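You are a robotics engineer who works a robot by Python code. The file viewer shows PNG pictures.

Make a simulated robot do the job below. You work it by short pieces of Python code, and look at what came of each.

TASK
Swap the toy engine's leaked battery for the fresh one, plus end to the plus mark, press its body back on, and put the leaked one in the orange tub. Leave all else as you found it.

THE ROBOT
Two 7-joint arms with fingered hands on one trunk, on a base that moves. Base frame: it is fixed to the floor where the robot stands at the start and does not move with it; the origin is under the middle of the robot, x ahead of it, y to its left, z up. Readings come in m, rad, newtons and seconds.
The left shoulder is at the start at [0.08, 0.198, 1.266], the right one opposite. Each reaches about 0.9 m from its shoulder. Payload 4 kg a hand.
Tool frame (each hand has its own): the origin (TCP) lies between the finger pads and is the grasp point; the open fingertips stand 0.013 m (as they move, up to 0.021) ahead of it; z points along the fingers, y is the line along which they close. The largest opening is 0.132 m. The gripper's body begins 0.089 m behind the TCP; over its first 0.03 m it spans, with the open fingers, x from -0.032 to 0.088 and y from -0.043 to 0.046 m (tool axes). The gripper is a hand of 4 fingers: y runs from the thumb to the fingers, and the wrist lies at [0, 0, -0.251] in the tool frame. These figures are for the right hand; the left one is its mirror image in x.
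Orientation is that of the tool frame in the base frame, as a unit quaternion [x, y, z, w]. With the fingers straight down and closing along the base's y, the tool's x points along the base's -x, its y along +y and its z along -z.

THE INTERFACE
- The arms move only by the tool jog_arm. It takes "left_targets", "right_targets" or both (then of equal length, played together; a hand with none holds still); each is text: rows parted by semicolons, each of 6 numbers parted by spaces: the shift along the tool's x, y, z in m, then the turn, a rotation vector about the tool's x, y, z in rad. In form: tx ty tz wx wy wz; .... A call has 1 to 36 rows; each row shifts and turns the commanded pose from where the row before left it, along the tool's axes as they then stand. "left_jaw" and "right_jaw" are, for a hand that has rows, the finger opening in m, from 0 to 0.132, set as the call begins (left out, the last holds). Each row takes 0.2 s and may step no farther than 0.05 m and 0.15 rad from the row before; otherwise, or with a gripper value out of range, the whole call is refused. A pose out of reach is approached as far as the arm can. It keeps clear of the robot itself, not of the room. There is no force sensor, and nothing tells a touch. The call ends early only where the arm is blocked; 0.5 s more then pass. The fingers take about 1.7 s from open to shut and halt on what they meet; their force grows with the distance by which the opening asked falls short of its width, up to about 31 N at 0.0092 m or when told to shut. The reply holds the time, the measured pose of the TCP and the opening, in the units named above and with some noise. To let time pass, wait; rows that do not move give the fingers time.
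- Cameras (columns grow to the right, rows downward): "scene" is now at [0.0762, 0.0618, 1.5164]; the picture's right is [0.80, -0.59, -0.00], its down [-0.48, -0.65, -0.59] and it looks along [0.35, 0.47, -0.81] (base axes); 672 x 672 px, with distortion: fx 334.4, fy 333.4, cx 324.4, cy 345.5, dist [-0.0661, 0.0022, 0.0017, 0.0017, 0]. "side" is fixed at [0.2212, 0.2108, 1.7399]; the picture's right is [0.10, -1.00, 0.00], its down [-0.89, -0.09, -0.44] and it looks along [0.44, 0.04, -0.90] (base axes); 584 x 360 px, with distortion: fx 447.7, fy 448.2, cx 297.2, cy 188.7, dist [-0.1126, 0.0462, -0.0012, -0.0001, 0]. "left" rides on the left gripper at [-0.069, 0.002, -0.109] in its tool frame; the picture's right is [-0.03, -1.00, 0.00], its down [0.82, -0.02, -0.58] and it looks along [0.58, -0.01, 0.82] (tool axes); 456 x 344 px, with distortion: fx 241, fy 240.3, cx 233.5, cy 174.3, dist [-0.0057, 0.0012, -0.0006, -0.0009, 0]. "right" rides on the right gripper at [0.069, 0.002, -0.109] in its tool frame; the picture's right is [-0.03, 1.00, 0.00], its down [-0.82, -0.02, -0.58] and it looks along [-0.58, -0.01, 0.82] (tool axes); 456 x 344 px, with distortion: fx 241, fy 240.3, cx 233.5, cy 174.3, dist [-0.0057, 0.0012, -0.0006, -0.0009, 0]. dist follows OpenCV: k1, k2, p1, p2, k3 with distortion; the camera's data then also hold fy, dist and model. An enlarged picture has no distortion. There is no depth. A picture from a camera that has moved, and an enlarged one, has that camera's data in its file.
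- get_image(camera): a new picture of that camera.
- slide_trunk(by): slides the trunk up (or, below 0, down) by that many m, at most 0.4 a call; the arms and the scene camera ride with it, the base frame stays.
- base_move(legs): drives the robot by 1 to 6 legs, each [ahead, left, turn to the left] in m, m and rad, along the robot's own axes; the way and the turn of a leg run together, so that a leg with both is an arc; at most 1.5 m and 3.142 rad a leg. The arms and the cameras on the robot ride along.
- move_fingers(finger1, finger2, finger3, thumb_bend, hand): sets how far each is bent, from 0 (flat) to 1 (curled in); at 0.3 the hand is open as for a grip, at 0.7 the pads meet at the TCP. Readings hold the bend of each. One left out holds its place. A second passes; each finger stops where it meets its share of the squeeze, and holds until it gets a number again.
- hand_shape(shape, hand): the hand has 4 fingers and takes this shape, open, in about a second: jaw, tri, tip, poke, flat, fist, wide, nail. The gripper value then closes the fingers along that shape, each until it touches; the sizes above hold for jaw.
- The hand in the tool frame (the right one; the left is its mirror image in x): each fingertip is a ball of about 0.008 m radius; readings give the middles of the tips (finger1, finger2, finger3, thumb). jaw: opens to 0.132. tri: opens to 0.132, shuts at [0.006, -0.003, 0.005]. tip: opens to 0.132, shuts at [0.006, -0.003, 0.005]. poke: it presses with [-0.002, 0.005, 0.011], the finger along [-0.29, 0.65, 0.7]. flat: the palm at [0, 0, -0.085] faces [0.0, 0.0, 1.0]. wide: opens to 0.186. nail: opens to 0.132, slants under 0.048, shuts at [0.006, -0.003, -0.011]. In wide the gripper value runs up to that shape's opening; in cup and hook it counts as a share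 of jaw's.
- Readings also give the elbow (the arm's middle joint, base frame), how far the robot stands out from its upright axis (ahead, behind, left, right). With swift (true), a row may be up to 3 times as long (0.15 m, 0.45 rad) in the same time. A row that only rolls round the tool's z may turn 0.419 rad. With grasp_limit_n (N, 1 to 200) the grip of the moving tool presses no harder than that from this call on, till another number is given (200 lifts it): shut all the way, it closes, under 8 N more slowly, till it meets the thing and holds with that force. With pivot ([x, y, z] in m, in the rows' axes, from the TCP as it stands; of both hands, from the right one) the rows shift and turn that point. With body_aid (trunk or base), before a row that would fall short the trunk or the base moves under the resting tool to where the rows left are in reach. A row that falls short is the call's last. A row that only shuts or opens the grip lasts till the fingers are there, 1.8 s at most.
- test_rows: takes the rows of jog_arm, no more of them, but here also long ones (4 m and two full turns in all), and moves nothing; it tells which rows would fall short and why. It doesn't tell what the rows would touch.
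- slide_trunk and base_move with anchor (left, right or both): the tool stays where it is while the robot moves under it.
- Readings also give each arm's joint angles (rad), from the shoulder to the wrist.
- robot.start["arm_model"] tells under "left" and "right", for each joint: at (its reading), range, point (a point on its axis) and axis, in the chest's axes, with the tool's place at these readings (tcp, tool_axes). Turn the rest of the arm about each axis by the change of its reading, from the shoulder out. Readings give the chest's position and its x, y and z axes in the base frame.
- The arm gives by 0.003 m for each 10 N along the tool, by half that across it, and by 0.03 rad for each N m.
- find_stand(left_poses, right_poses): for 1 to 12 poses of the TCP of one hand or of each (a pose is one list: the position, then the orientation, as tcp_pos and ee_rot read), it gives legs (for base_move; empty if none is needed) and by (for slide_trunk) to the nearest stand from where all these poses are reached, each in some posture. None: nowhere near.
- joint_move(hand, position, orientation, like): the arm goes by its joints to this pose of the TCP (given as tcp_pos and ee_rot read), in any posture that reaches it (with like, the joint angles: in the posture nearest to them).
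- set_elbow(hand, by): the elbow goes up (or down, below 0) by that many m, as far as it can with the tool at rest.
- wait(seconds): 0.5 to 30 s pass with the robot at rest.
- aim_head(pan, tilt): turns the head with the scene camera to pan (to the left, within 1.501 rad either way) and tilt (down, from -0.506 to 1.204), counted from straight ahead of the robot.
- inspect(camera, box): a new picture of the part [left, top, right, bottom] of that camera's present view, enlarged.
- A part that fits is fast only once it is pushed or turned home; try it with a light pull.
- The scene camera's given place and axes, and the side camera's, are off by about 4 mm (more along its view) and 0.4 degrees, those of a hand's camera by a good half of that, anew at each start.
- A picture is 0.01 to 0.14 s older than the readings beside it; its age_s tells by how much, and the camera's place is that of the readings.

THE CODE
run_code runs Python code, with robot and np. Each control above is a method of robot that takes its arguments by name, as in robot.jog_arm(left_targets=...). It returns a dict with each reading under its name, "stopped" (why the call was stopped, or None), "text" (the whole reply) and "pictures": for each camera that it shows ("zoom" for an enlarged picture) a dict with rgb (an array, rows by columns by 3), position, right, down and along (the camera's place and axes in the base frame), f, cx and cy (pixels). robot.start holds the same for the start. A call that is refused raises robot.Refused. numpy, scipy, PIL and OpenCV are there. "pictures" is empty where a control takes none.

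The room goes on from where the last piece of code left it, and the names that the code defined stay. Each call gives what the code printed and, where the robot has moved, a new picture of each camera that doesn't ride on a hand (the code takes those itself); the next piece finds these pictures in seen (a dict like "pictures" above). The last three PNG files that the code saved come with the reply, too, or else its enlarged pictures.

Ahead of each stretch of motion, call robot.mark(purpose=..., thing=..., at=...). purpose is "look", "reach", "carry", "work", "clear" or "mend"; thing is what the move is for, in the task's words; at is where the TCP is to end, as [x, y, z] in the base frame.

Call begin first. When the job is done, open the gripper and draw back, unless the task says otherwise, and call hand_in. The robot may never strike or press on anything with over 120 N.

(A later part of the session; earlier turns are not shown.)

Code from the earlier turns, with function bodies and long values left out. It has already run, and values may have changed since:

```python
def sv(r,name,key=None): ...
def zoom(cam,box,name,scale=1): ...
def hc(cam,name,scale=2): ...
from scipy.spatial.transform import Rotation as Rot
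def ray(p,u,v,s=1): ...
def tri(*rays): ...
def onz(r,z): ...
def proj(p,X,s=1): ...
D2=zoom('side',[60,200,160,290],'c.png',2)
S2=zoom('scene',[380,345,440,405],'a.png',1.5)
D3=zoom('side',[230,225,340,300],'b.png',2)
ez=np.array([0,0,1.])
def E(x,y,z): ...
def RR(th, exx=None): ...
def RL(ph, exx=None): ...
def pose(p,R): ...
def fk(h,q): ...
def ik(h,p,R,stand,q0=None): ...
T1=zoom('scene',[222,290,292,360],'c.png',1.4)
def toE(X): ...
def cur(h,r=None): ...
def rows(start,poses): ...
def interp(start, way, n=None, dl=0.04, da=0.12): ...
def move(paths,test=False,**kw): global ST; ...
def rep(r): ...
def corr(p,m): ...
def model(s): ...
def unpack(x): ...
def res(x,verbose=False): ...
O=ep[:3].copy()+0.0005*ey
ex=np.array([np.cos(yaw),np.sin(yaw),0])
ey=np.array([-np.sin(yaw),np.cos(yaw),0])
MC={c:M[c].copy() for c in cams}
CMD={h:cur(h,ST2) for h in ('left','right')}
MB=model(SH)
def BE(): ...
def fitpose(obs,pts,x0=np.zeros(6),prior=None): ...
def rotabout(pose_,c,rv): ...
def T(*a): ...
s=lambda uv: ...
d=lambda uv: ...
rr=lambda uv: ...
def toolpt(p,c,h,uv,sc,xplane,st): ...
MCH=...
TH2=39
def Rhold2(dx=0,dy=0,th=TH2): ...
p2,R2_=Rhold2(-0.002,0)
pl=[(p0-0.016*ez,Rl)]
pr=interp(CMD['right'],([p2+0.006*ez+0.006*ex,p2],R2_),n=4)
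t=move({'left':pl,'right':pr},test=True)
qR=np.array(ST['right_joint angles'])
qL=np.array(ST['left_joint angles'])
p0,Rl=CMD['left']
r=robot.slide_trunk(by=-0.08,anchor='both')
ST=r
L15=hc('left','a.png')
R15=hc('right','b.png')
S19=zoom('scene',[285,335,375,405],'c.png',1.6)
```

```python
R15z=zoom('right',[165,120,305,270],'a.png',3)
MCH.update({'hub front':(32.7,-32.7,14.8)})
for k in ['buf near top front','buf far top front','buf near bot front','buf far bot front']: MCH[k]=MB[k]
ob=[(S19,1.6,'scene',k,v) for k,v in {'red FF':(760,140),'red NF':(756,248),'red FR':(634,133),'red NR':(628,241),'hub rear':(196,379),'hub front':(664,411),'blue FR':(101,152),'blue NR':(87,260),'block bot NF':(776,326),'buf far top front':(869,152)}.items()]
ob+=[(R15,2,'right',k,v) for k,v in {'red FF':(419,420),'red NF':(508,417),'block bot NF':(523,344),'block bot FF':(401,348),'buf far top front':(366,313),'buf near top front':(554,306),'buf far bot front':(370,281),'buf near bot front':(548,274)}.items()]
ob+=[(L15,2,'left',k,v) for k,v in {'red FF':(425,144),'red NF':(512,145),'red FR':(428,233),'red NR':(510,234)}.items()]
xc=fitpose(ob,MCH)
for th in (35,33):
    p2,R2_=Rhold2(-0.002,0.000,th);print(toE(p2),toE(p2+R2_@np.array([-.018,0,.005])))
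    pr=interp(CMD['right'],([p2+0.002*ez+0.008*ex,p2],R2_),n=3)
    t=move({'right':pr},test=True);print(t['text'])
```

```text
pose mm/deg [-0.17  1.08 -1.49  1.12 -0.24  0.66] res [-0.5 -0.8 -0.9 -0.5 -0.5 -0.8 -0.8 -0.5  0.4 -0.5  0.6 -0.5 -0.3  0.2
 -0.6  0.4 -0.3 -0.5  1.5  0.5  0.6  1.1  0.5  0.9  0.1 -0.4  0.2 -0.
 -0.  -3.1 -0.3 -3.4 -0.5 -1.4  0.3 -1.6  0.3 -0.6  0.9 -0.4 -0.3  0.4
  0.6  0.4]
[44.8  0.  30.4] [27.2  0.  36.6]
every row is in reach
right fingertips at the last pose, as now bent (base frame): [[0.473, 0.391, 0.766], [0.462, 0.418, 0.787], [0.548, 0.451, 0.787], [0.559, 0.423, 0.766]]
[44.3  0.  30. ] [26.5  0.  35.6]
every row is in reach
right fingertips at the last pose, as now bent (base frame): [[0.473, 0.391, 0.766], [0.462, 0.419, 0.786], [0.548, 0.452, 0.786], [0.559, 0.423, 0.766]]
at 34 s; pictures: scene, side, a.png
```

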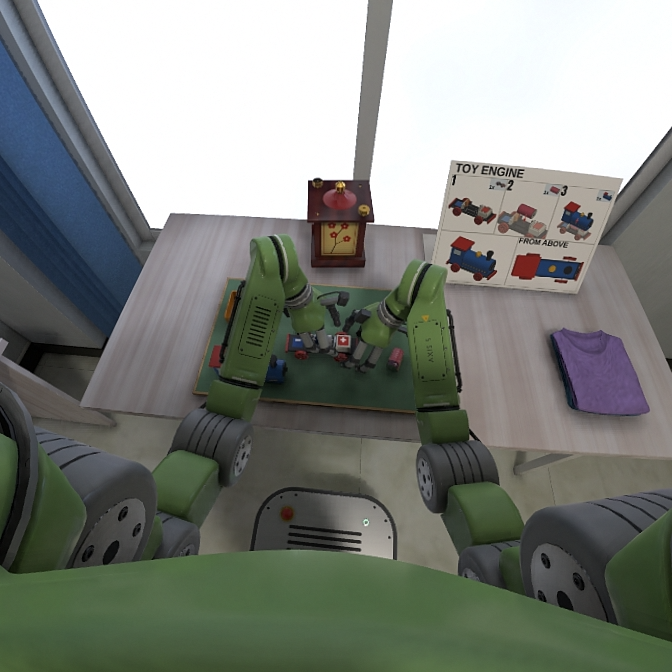

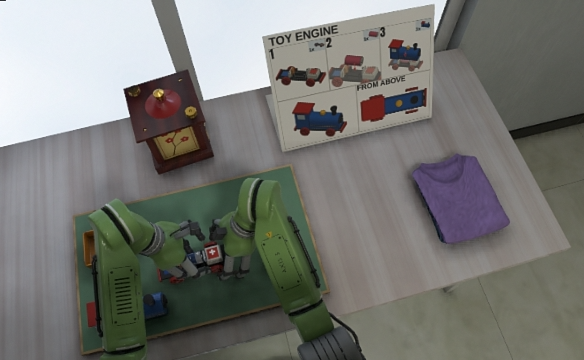

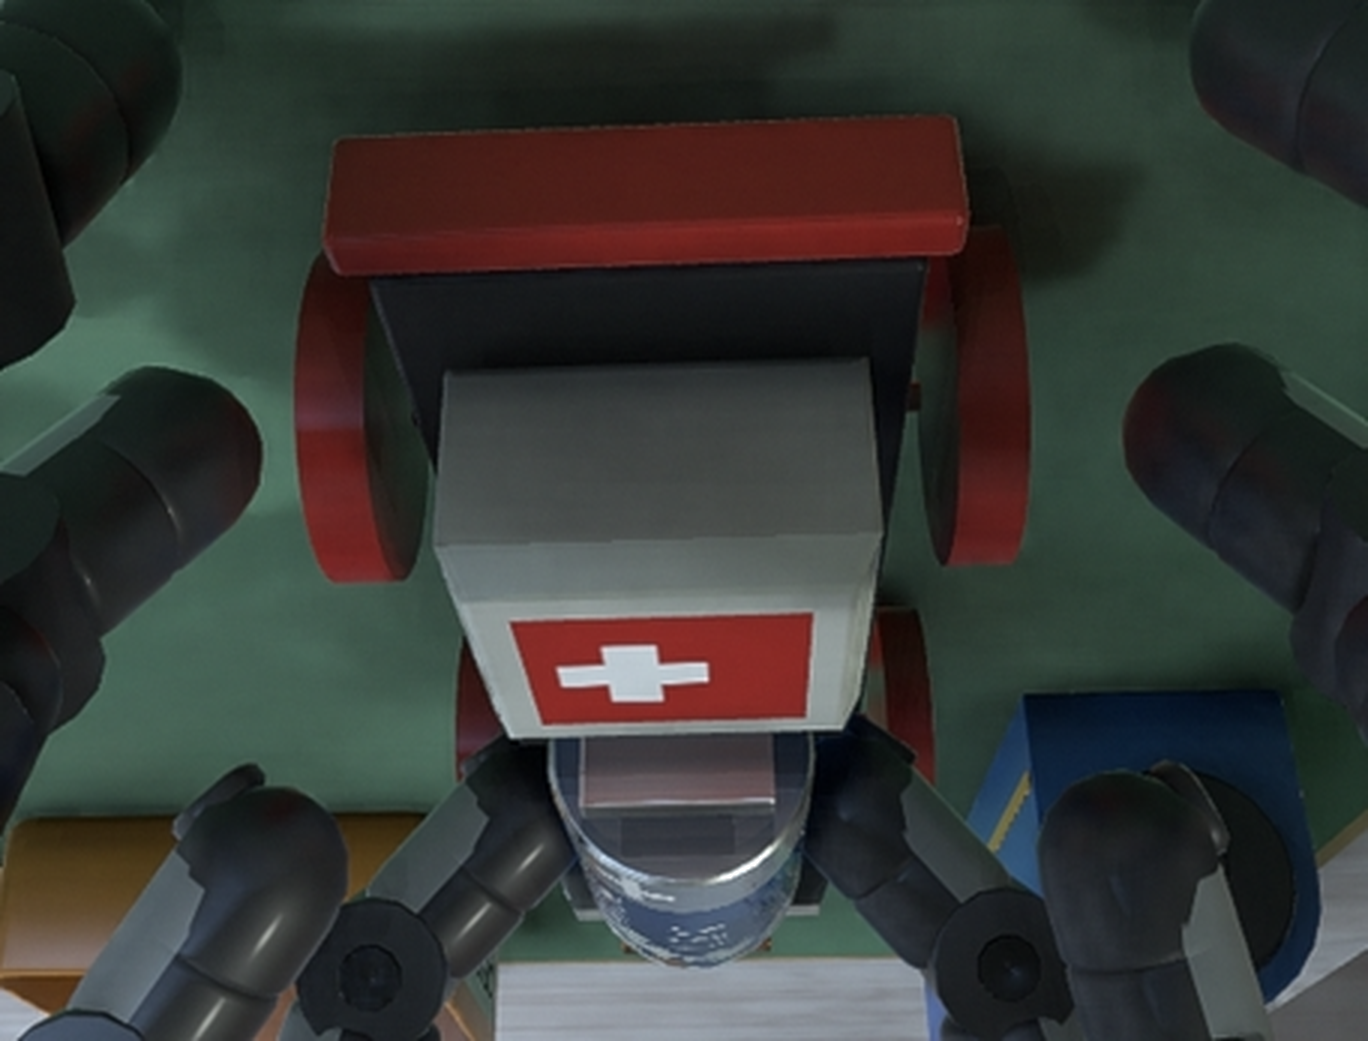

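```python
exc=Rot.from_rotvec(np.radians(0.6)*ez).apply(ex)
R2_=RR(35,exc);p2=E(.0585,.0008,.0173)-R2_@np.array([0.018,0,0.005])
pr=interp(CMD['right'],([p2+0.002*ez+0.008*ex,p2],R2_),n=3)
robot.mark(purpose='mend',thing="toy engine's chassis",at=[float(v) for v in p2])
r=move({'right':pr,'left':[CMD['left']]},right_jaw=0.066)
pt,Rt=cur('right');print([toE(pt+Rt@np.array(t)) for t in r['right_fingertips']])
L16=hc('left','a.png');R16=hc('right','b.png');S20=zoom('scene',[305,310,385,380],'c.png',1.6)
```

```text
left [-0.9  0.3 51.9] cmd [-1.   2.  51.2] rot err [-0.37  0.03 -0.12] gap 0.0619 q [-0.168, -0.195, 1.025, 1.157, 2.608, 2.429, 2.532]
right [47.1  1.1 31.7] cmd [46.6  0.7 31.7] rot err [-0.01 -0.42  0.2 ] gap 0.0654 q [-0.105, 0.058, 0.415, 1.518, 2.88, 2.381, -0.586]
t 35.5 chest [0.0537, 0.2615, 1.199]
[array([ 60. , -39.7,  18.2]), array([ 29.3, -40.1,  37.9]), array([28.5, 42.3, 37.6]), array([59.8, 42.3, 16.7])]
at 35 s; pictures: scene, side, a.png, b.png, c.png
```

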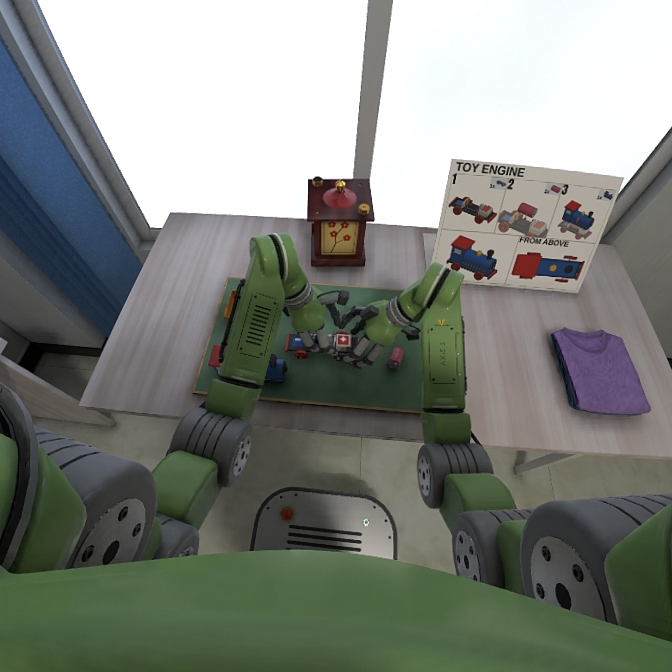

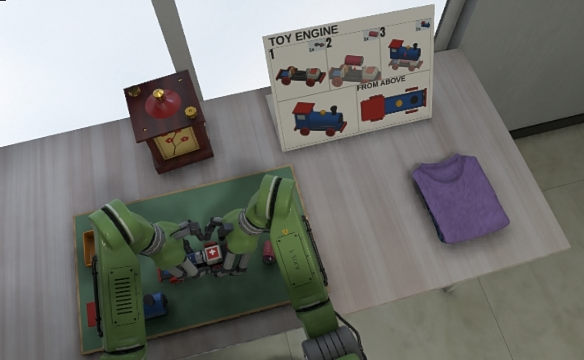

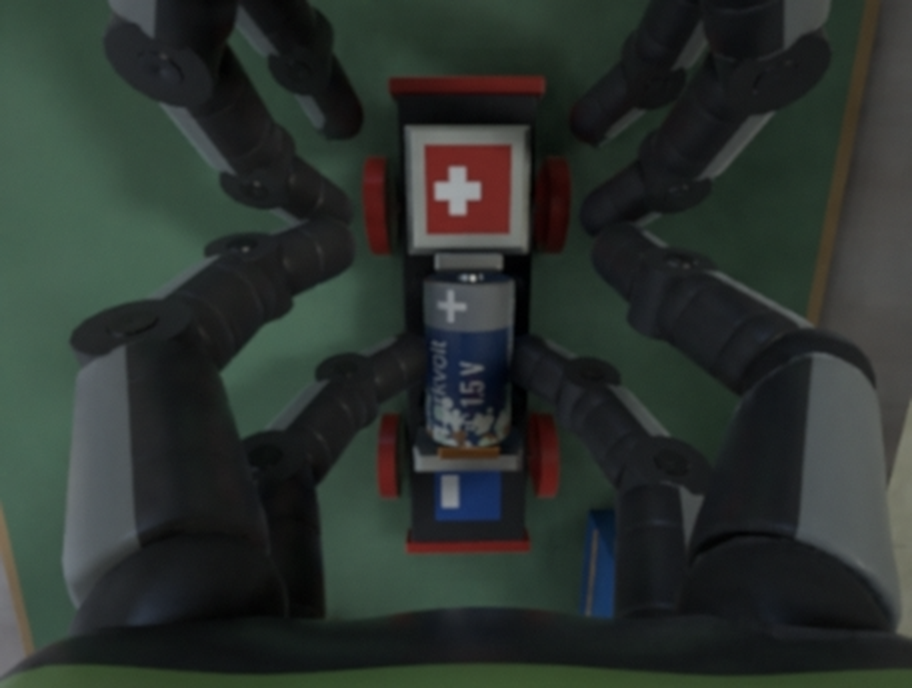

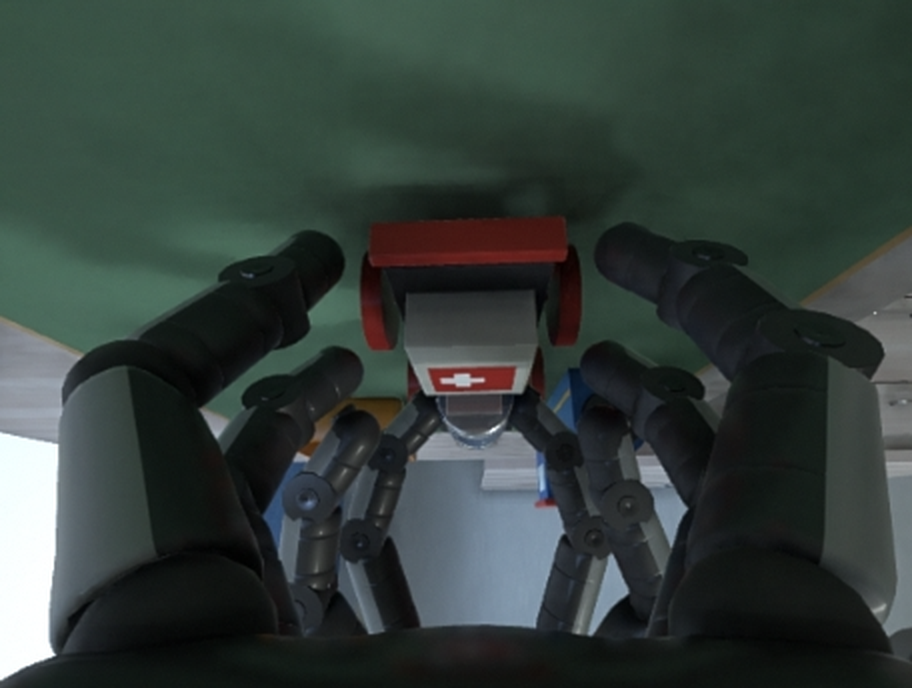

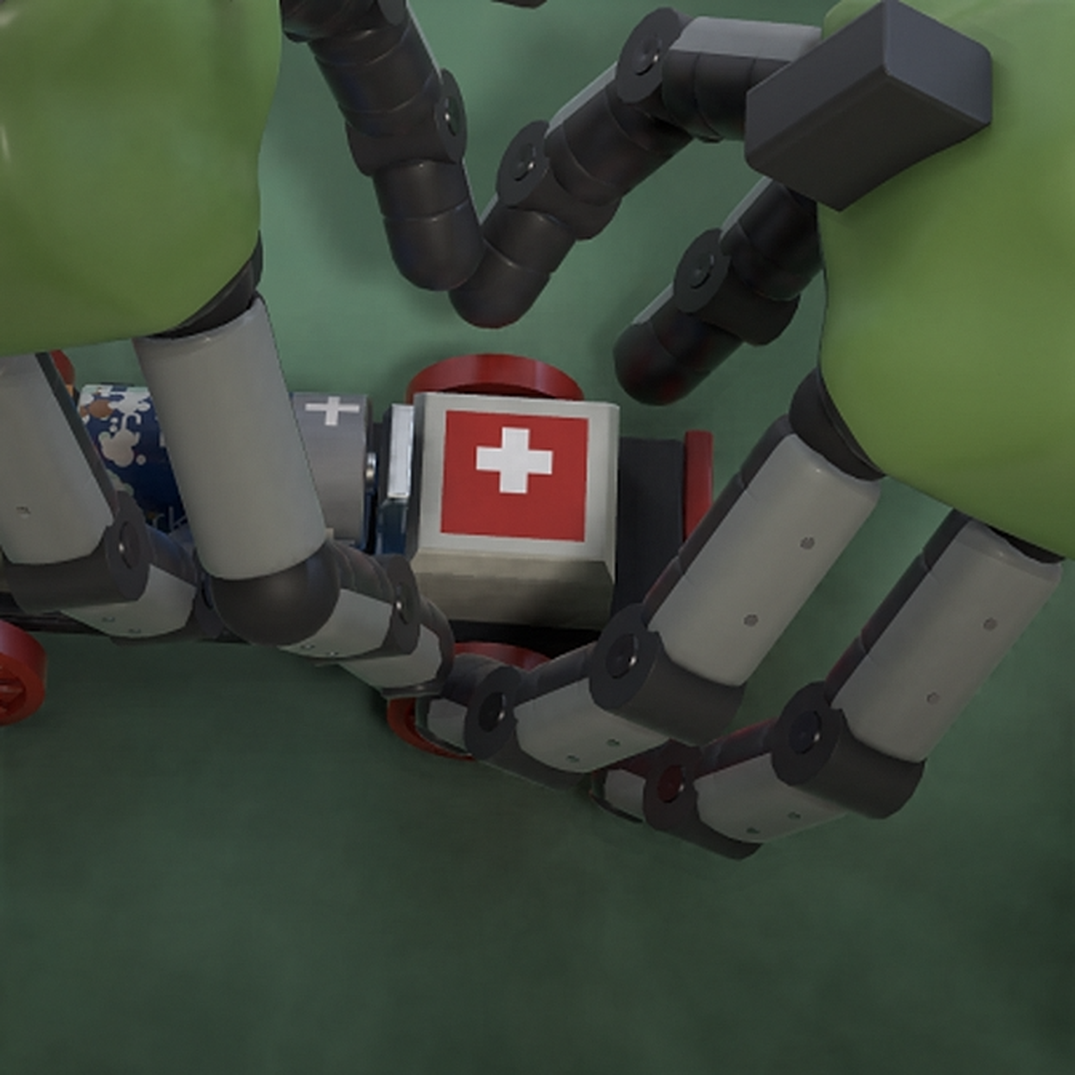

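```python
r=move({'right':[CMD['right']]},right_jaw=0.0)
pt,Rt=cur('right');print(r['right_fingertips'],[toE(pt+Rt@np.array(t)) for t in r['right_fingertips']],r['left_fingertips'])
L17=hc('left','a.png');R17=hc('right','b.png')
```

```text
left [-0.9  0.4 51.8] cmd [-1.   2.  51.2] rot err [-0.37  0.03 -0.12] gap 0.0621 q [-0.166, -0.195, 1.023, 1.157, 2.609, 2.429, 2.532]
right [46.4  1.2 32.1] cmd [46.6  0.7 31.7] rot err [ 0.03 -0.35  0.02] gap 0.041 q [-0.103, 0.058, 0.417, 1.518, 2.882, 2.379, -0.586]
t 37.0 chest [0.0536, 0.2615, 1.199]
[[0.018, 0.0273, 0.0048], [-0.0179, 0.0324, 0.0055], [-0.0173, -0.0314, 0.0067], [0.0182, -0.0266, 0.0047]] [array([ 58.8, -25.9,  17.9]), array([ 28.9, -31.3,  37.7]), array([28.1, 32.4, 36.4]), array([58.4, 28. , 17.9])] [[-0.0178, 0.0376, 0.0047], [0.0179, 0.0197, 0.0069], [0.0181, -0.018, 0.0066], [-0.0189, -0.0387, 0.0049]]
at 37 s; pictures: scene, side, a.png, b.png
```

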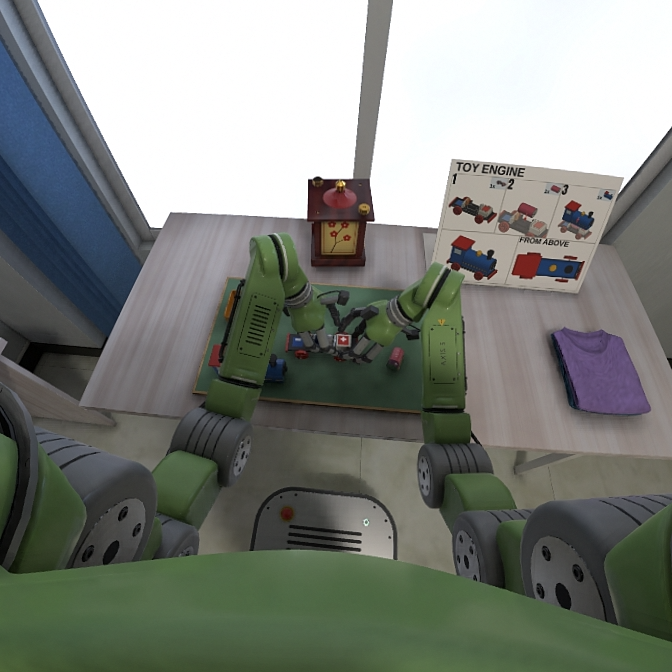

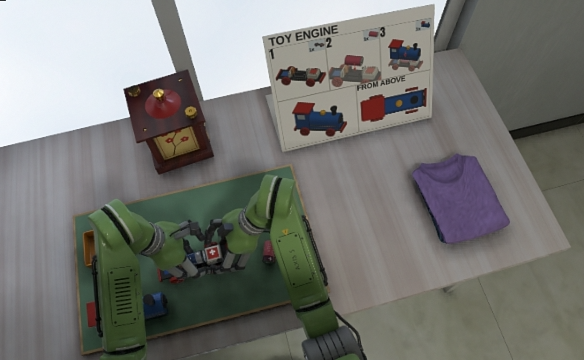

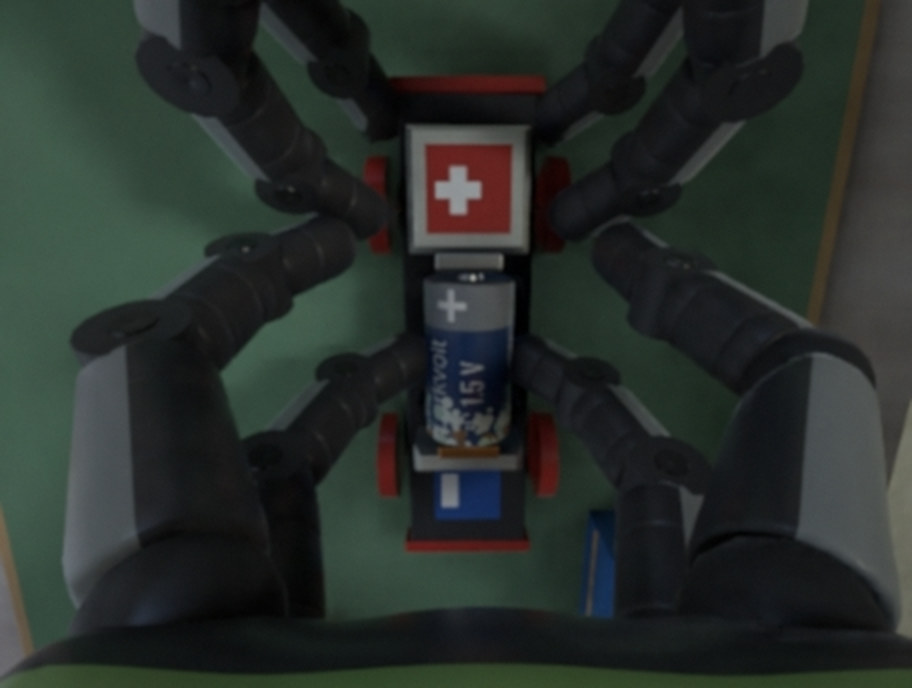

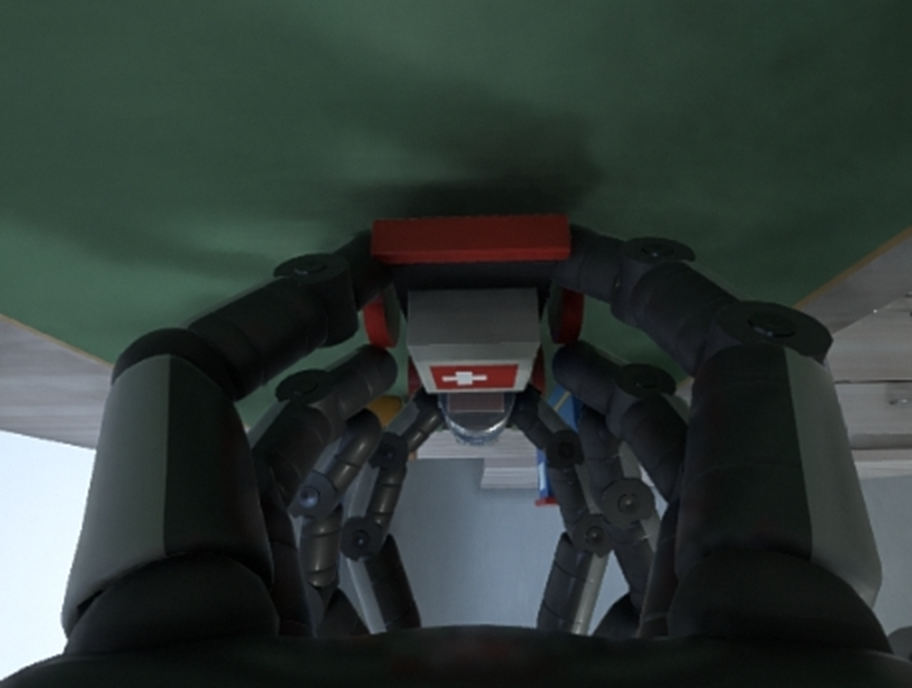

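```python
p0,Rl=CMD['left']
pl=[(p0+z*ez,Rl) for z in (0.003,0.007,0.011,0.015)]
robot.mark(purpose='work',thing='leaked battery',at=[float(v) for v in p0+0.03*ez])
r=move({'left':pl,'right':[(CMD['right'][0]-0.001*ez,CMD['right'][1])]})
print(r['left_fingertips'],r['right_fingertips'])
L18=hc('left','a.png');R18z=zoom('right',[170,100,310,260],'b.png',2.5);S21=zoom('scene',[280,310,380,380],'c.png',1.6)
```

```text
left [-0.2  1.1 67.6] cmd [-1.   2.  66.2] rot err [-0.37  0.03 -0.12] gap 0.0622 q [-0.168, -0.19, 1.061, 1.143, 2.573, 2.484, 2.506]
right [46.6  1.7 31.8] cmd [46.6  0.7 30.7] rot err [ 0.03 -0.17 -0.05] gap 0.0404 q [-0.101, 0.07, 0.394, 1.531, 2.883, 2.381, -0.586]
t 38.6 chest [0.0533, 0.2614, 1.1991]
[[-0.0182, 0.0389, 0.0047], [0.0179, 0.0197, 0.0069], [0.0184, -0.0192, 0.0079], [-0.0189, -0.0387, 0.0049]] [[0.018, 0.0273, 0.0048], [-0.0179, 0.0324, 0.0055], [-0.0173, -0.0314, 0.0067], [0.0186, -0.0247, 0.0046]]
at 39 s; pictures: scene, side, a.png, b.png, c.png
```

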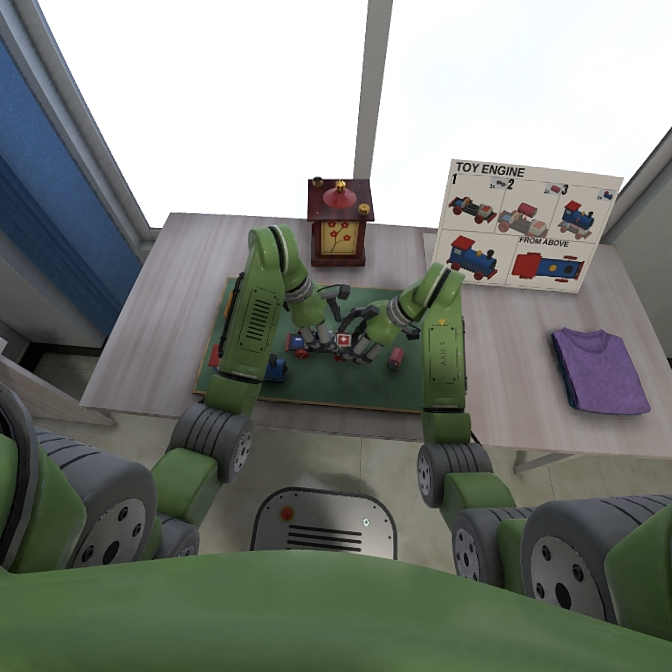

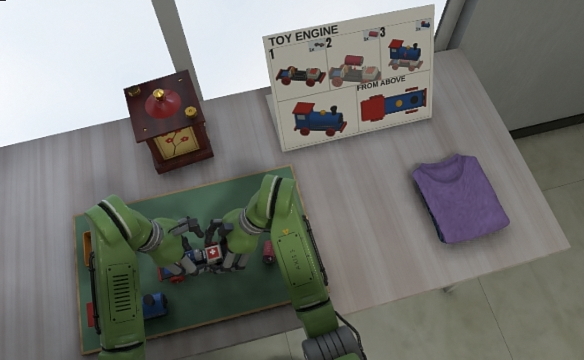

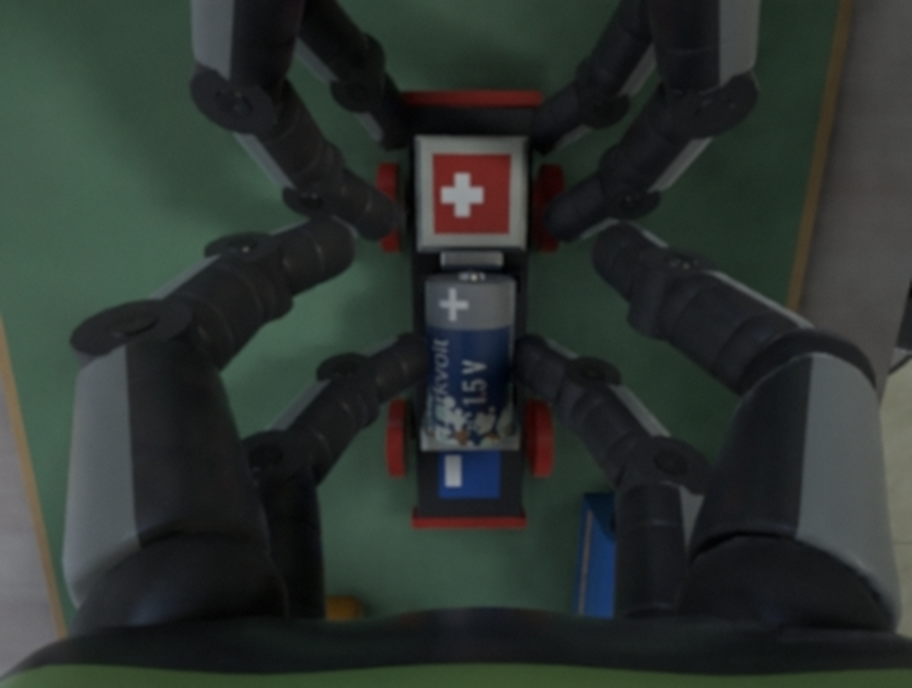

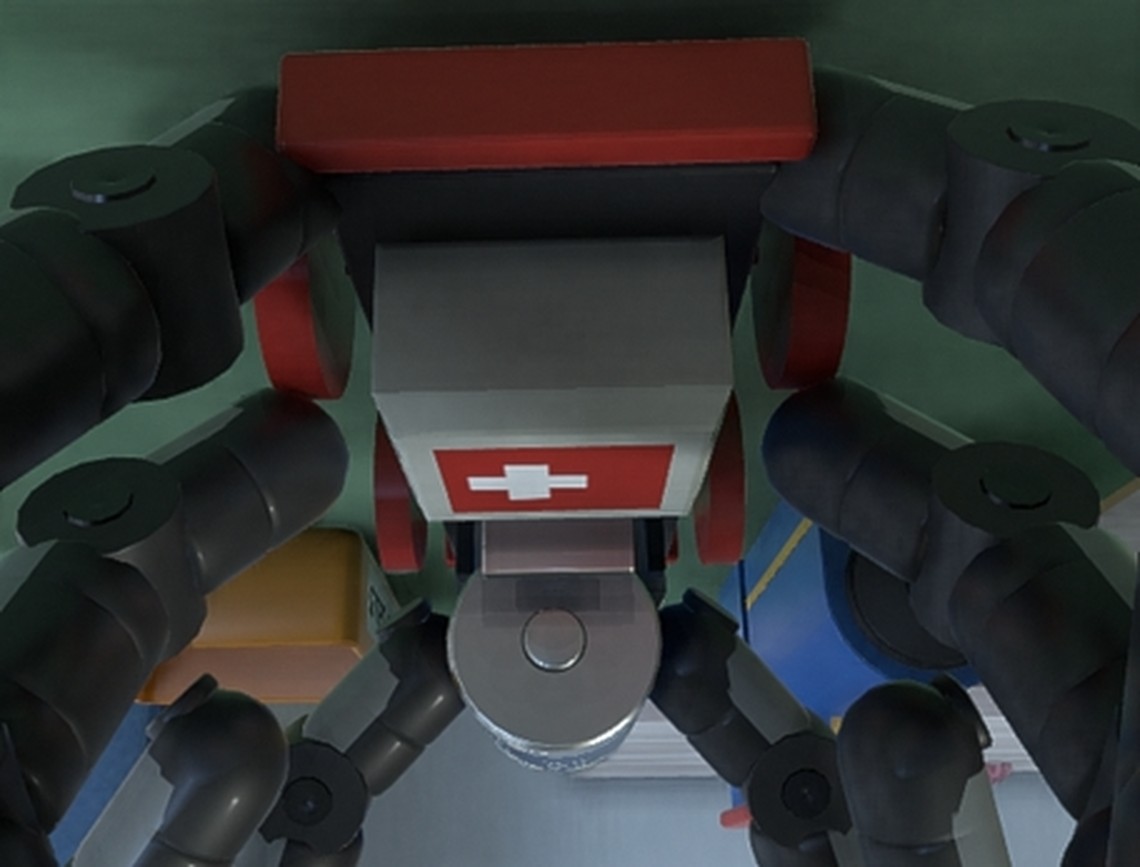

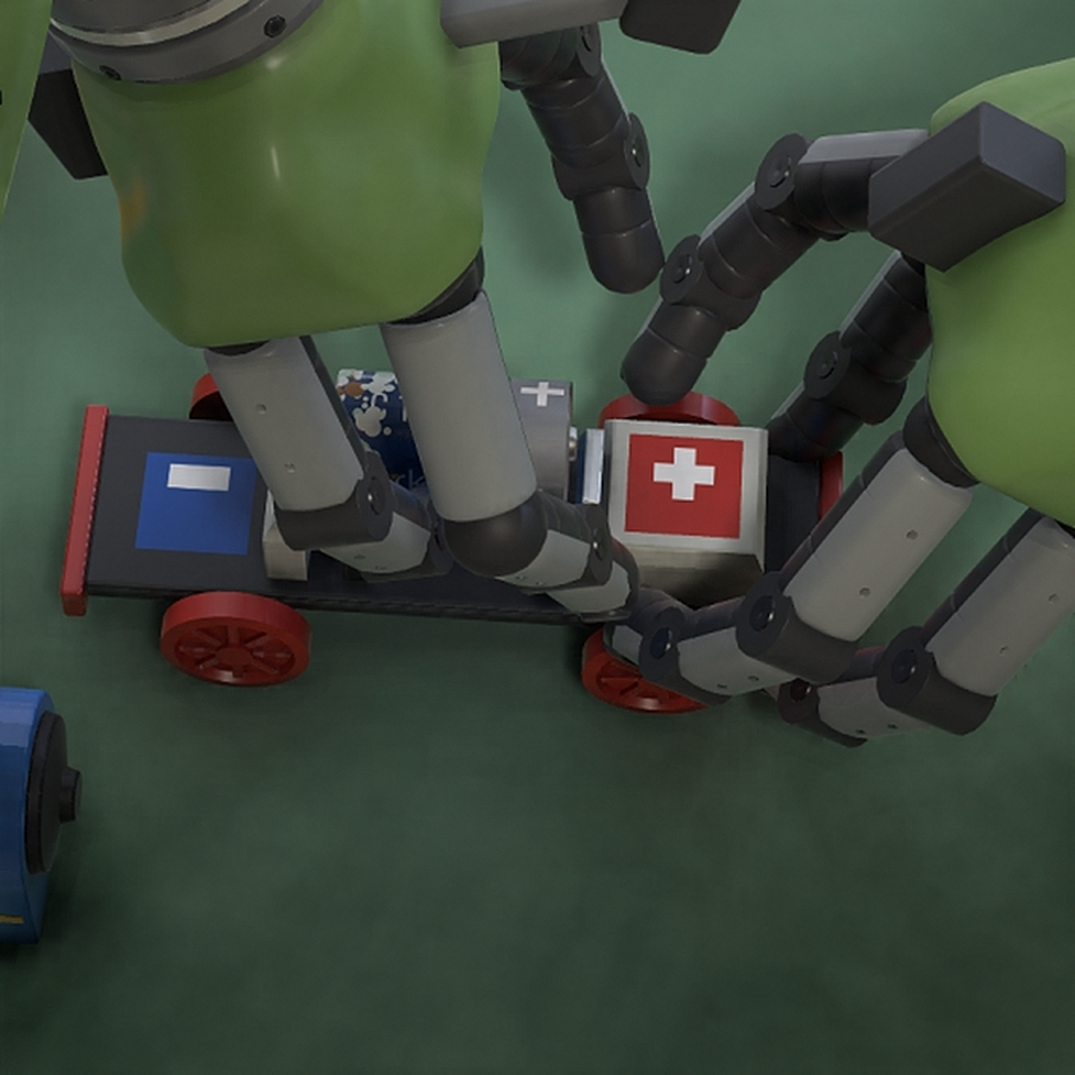

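```python
tubc=[onz(ray(corr(T1,MC['scene']),*uv,1.4),O[2]+0.034) for uv in [(213,208),(742,251),(673,606),(118,555)]]
print([toE(X) for X in tubc]);TUB=np.mean(tubc,0);print(toE(TUB))
print(T((T1,1.4,'scene',(734,253)),(D2,2,'side',(735,174))),T((T1,1.4,'scene',(668,597)),(D2,2,'side',(762,428))))
S22=zoom('scene',[375,338,415,378],'a.png',1.4)
def Rz(a): return Rot.from_rotvec(np.radians(a)*ez).as_matrix()
PIN_L=np.array([0.018,0.0,0.007])
Rtub=Rz(-90)@RL(22)
tubp=np.array([TUB[0],TUB[1],O[2]])+0.007*ey
Ltub=tubp+0.019*ez-Rtub@PIN_L
p0,Rl=CMD['left']
pl=[(p0+0.012*ez,Rl),(p0+0.028*ez-0.004*ex,Rl)]
pl+=interp(pl[-1],([E(-.06,.01,.125),Ltub+0.075*ez,Ltub+0.04*ez],Rtub),n=13)
nub=T((S2,1.5,'scene',(343,513)),(D3,2,'side',(425,356)));print('nub',nub, T((S2,1.5,'scene',(416,477)),(D3,2,'side',(445,319))))
bd=np.array([-1,-0.012,0.]);bd/=np.linalg.norm(bd)
Bnew=E(*(nub[0]/1000))-0.0255*bd;Bnew[2]=O[2]+0.013;print(Bnew,toE(Bnew))
PIN_R=np.array([-0.018,0,0.007])
Rp=RR(0,bd);Rpick=Bnew+0.0025*ez-Rp@PIN_R
q0,Rr=CMD['right']
pr=[(q0,Rr),(q0-0.010*Rr[:,2],Rr),(q0-0.035*Rr[:,2],Rr)]
pr+=interp(pr[-1],([q0-0.075*Rr[:,2]+0.01*ez,Rpick+0.10*ez,Rpick+0.055*ez],Rp),n=15)
print([toE(p) for p,_ in pl],[toE(p) for p,_ in pr])
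t=move({'left':pl+[pl[-1]]*3+[(Ltub,Rtub)],'right':pr+[(Rpick,Rp)]},test=True);print(t['text'])
```

```text
[array([-255.2,  128.1,   34. ]), array([-147.1,  127.5,   34. ]), array([-146.9,   43.5,   34. ]), array([-255.2,   44.9,   34. ])]
[-201.1   86.    34. ]
(array([-149.9,  132.4,   25.6]), array([0.7, 0.7])) (array([-149.4,   49.6,   26.5]), array([0.5, 0.5]))
nub (array([149.6, -42.7,  10.7]), array([0.5, 0.5])) (array([156.9, -38.6,  22.7]), array([0.3, 0.3]))
[0.5334 0.3047 0.7637] [158.4 -18.8  13. ]
[array([-1. ,  2. , 78.2]), array([-5. ,  2. , 94.2]), array([-20.6,   5.2, 101. ]), array([-36.7,   9.9, 105.3]), array([-53. ,  15.3, 108. ]), array([-69.2,  21.2, 109.5]), array([-85.3,  27.5, 110. ]), array([-101.4,   34. ,  109.7]), array([-117.4,   40.7,  108.6]), array([-133.2,   47.6,  106.6]), array([-148.8,   54.5,  103.8]), array([-164.2,   61.5,   99.8]), array([-179.1,   68.4,   94.4]), array([-192.9,   75. ,   86.3]), array([-201.1,   78.9,   72.2])] [array([46.6,  0.7, 30.7]), array([52.4,  0.7, 38.9]), array([66.7,  0.9, 59.4]), array([71. ,  0.6, 66.5]), array([76. , -0.4, 73.1]), array([81.5, -1.9, 79.2]), array([87.5, -3.9, 84.7]), array([93.8, -6.3, 89.6]), array([100.4,  -9.1,  93.9]), array([107.3, -12.1,  97.5]), array([114.4, -15.5, 100.3]), array([121.6, -19.1, 102.2]), array([129. , -22.9, 102.9]), array([136.3, -26.8, 102. ]), array([143.1, -30.5,  99. ]), array([148.4, -33.5,  93.3]), array([151.3, -35.2,  85.8]), array([152.2, -35.7,  77.5])]
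every row is in reach
left fingertips at the last pose, as now bent (base frame): [[0.492, 0.631, 0.786], [0.515, 0.661, 0.771], [0.501, 0.696, 0.77], [0.463, 0.703, 0.787]]
right fingertips at the last pose, as now bent (base frame): [[0.498, 0.331, 0.768], [0.534, 0.337, 0.767], [0.535, 0.274, 0.768], [0.499, 0.279, 0.769]]
at 39 s; pictures: scene, side, a.png
```

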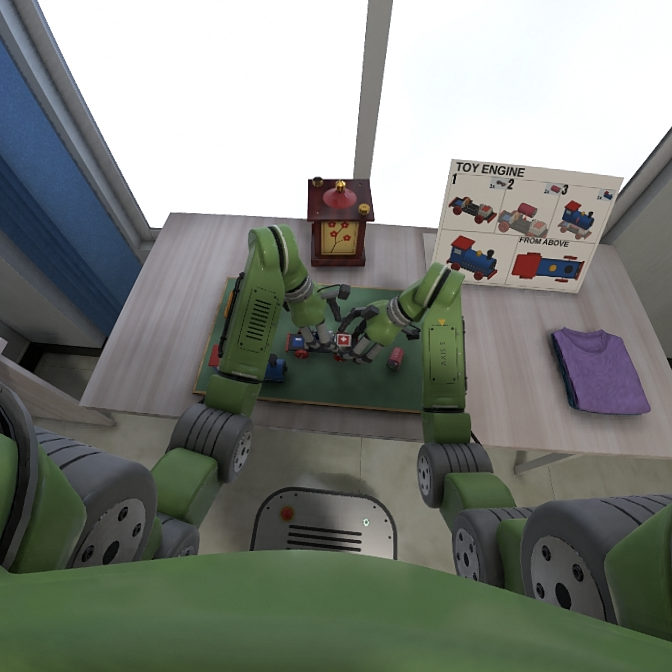

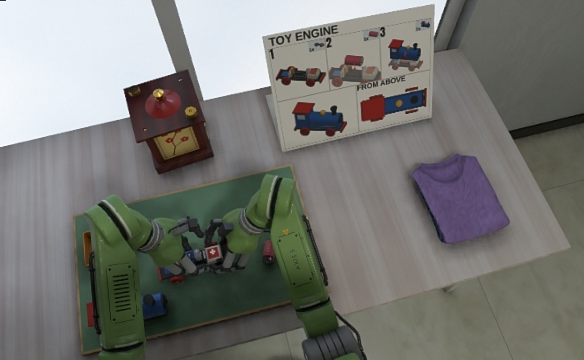

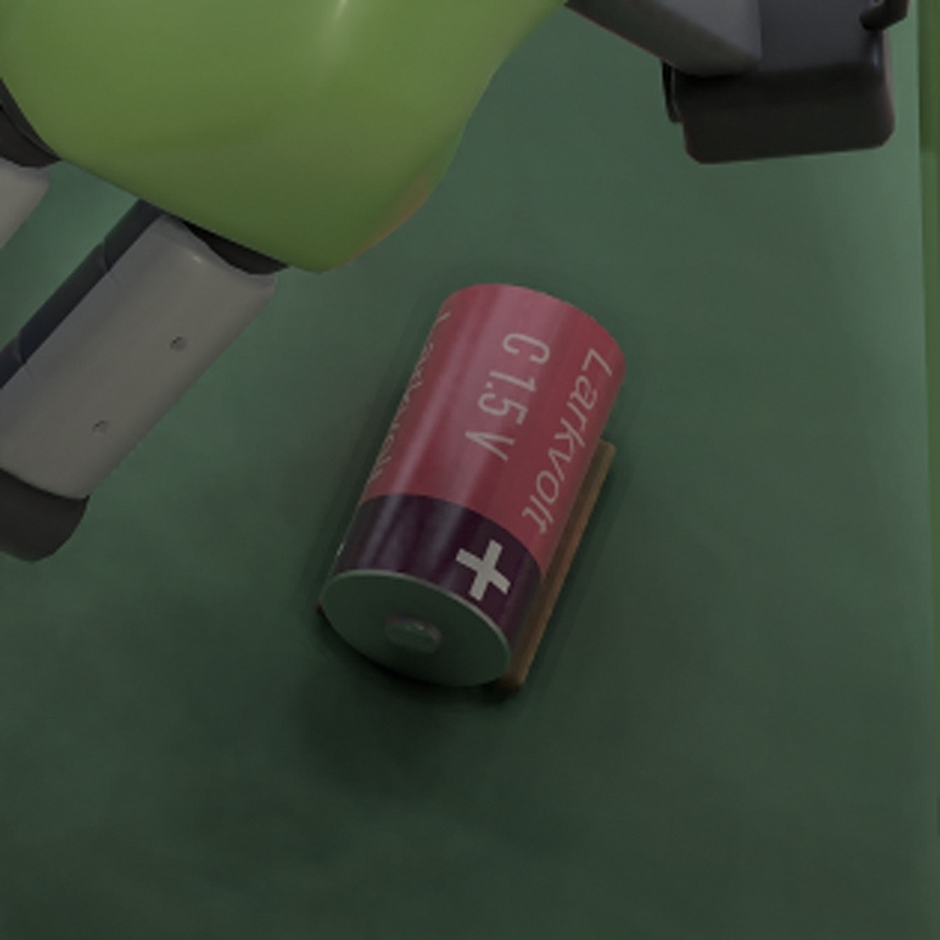

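```python
robot.mark(purpose='carry',thing='leaked battery',at=[float(v) for v in Ltub])
r=move({'left':pl,'right':pr},right_jaw=0.066)
print(r['left_fingertips'],r['right_fingertips'])
L19=hc('left','a.png');R19=hc('right','b.png');S23=zoom('scene',[275,310,365,380],'c.png',1.6)
```

```text
left [-202.1   76.    74.2] cmd [-201.1   78.9   72.2] rot err [-0.19 -0.15  0.02] gap 0.0622 q [0.072, 0.606, 0.843, 0.173, 1.984, 2.684, 0.372]
right [150.8 -34.3  77.3] cmd [152.2 -35.7  77.5] rot err [ 0.03 -0.25  0.11] gap 0.0655 q [-0.216, -0.365, 1.258, 1.173, 1.82, 2.882, 0.806]
t 43.2 chest [0.0529, 0.2602, 1.2025]
[[-0.0182, 0.0389, 0.0047], [0.0179, 0.0197, 0.0069], [0.0176, -0.0186, 0.0081], [-0.0189, -0.0387, 0.0049]] [[0.0172, 0.0414, 0.0054], [-0.0183, 0.0404, 0.0045], [-0.0185, -0.0406, 0.0061], [0.0179, -0.0411, 0.0053]]
at 43 s; pictures: scene, side, a.png, b.png, c.png
```

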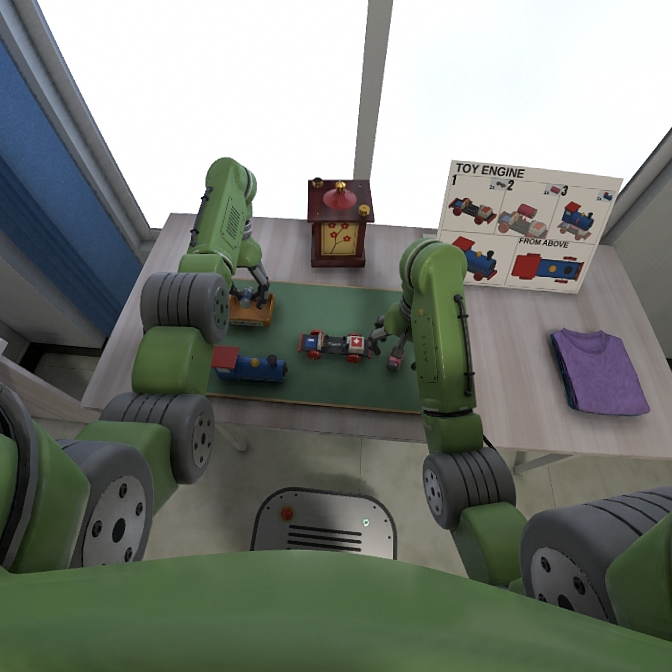

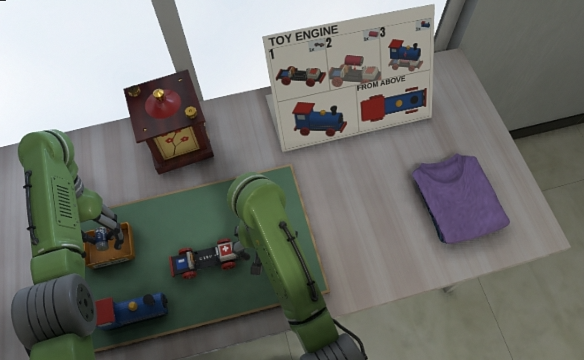

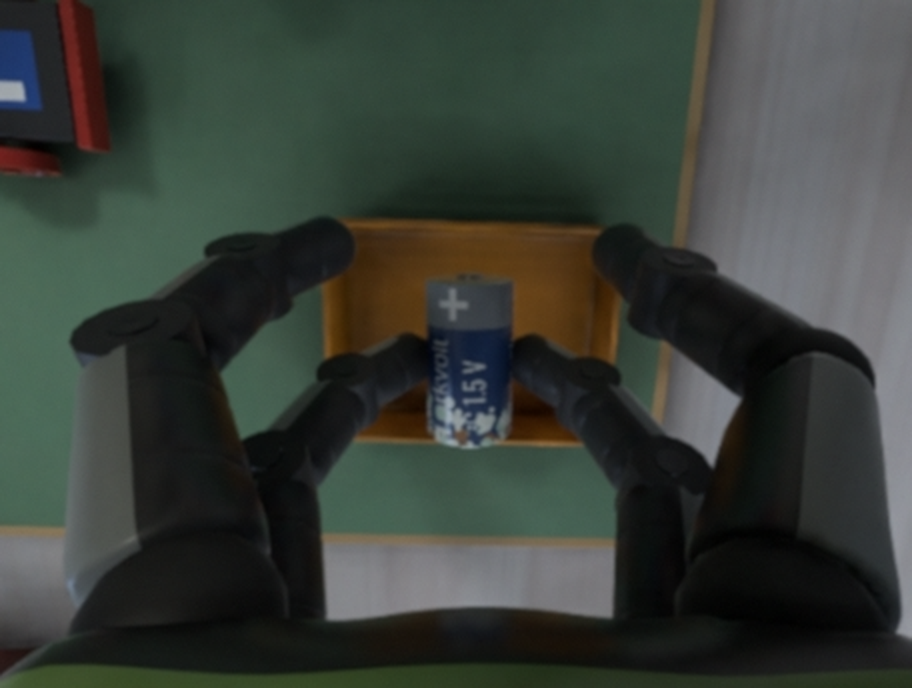

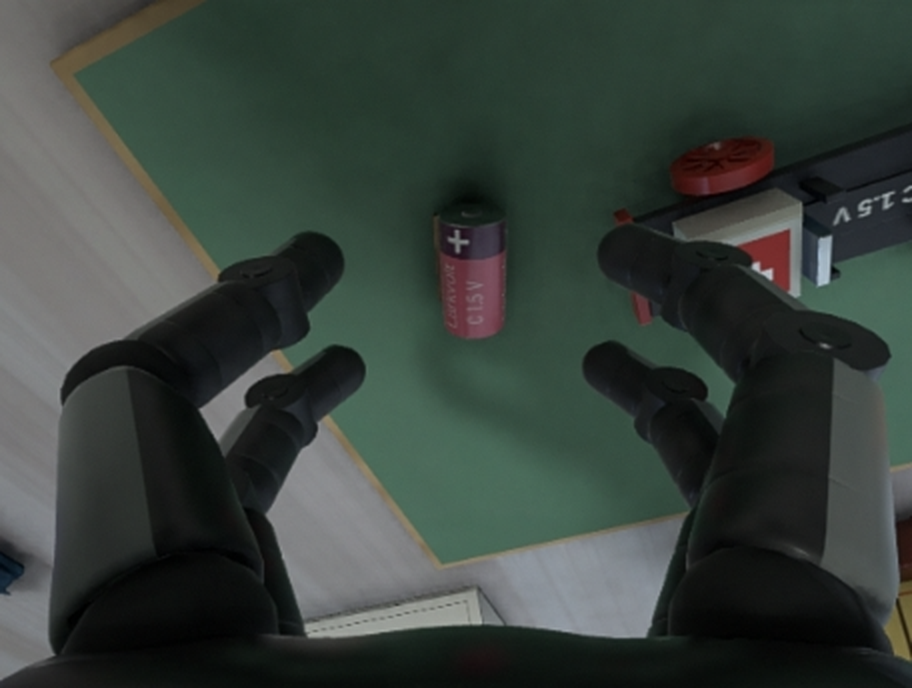

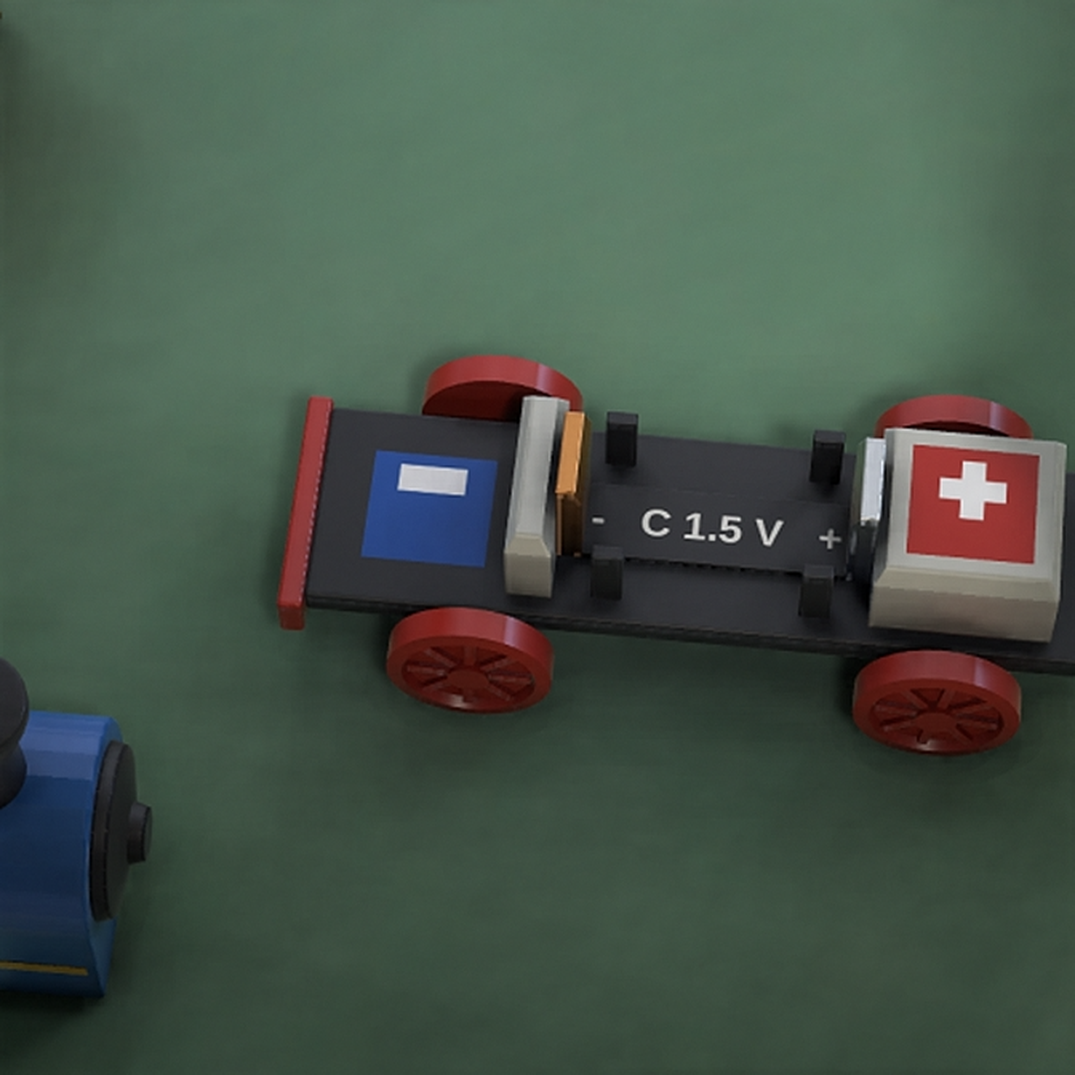

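```python
cl=corr(L19,MC['left'])
for z in (.026,.030,.034): print(z,[toE(onz(ray(cl,*uv,2),O[2]+z)) for uv in [(322,330),(621,335),(470,221),(530,445),(400,442)]])
R19z=zoom('right',[190,80,290,190],'a.png',2.5)
D11=zoom('side',[163,232,243,286],'b.png',2)
S24=zoom('scene',[295,315,380,375],'c.png',1.8)
```

```text
0.026 [array([-147.2,   87.2,   26. ]), array([-259. ,   86.8,   26. ]), array([-201.3,   46.6,   26. ]), array([-227. ,  131.8,   26. ]), array([-175.8,  131.5,   26. ])]
0.03 [array([-148.4,   86.4,   30. ]), array([-257.7,   86. ,   30. ]), array([-201.2,   46.7,   30. ]), array([-226.4,  130.1,   30. ]), array([-176.3,  129.7,   30. ])]
0.034 [array([-149.5,   85.6,   34. ]), array([-256.3,   85.2,   34. ]), array([-201.2,   46.9,   34. ]), array([-225.8,  128.3,   34. ]), array([-176.8,  127.9,   34. ])]
at 43 s; pictures: a.png, b.png, c.png
```

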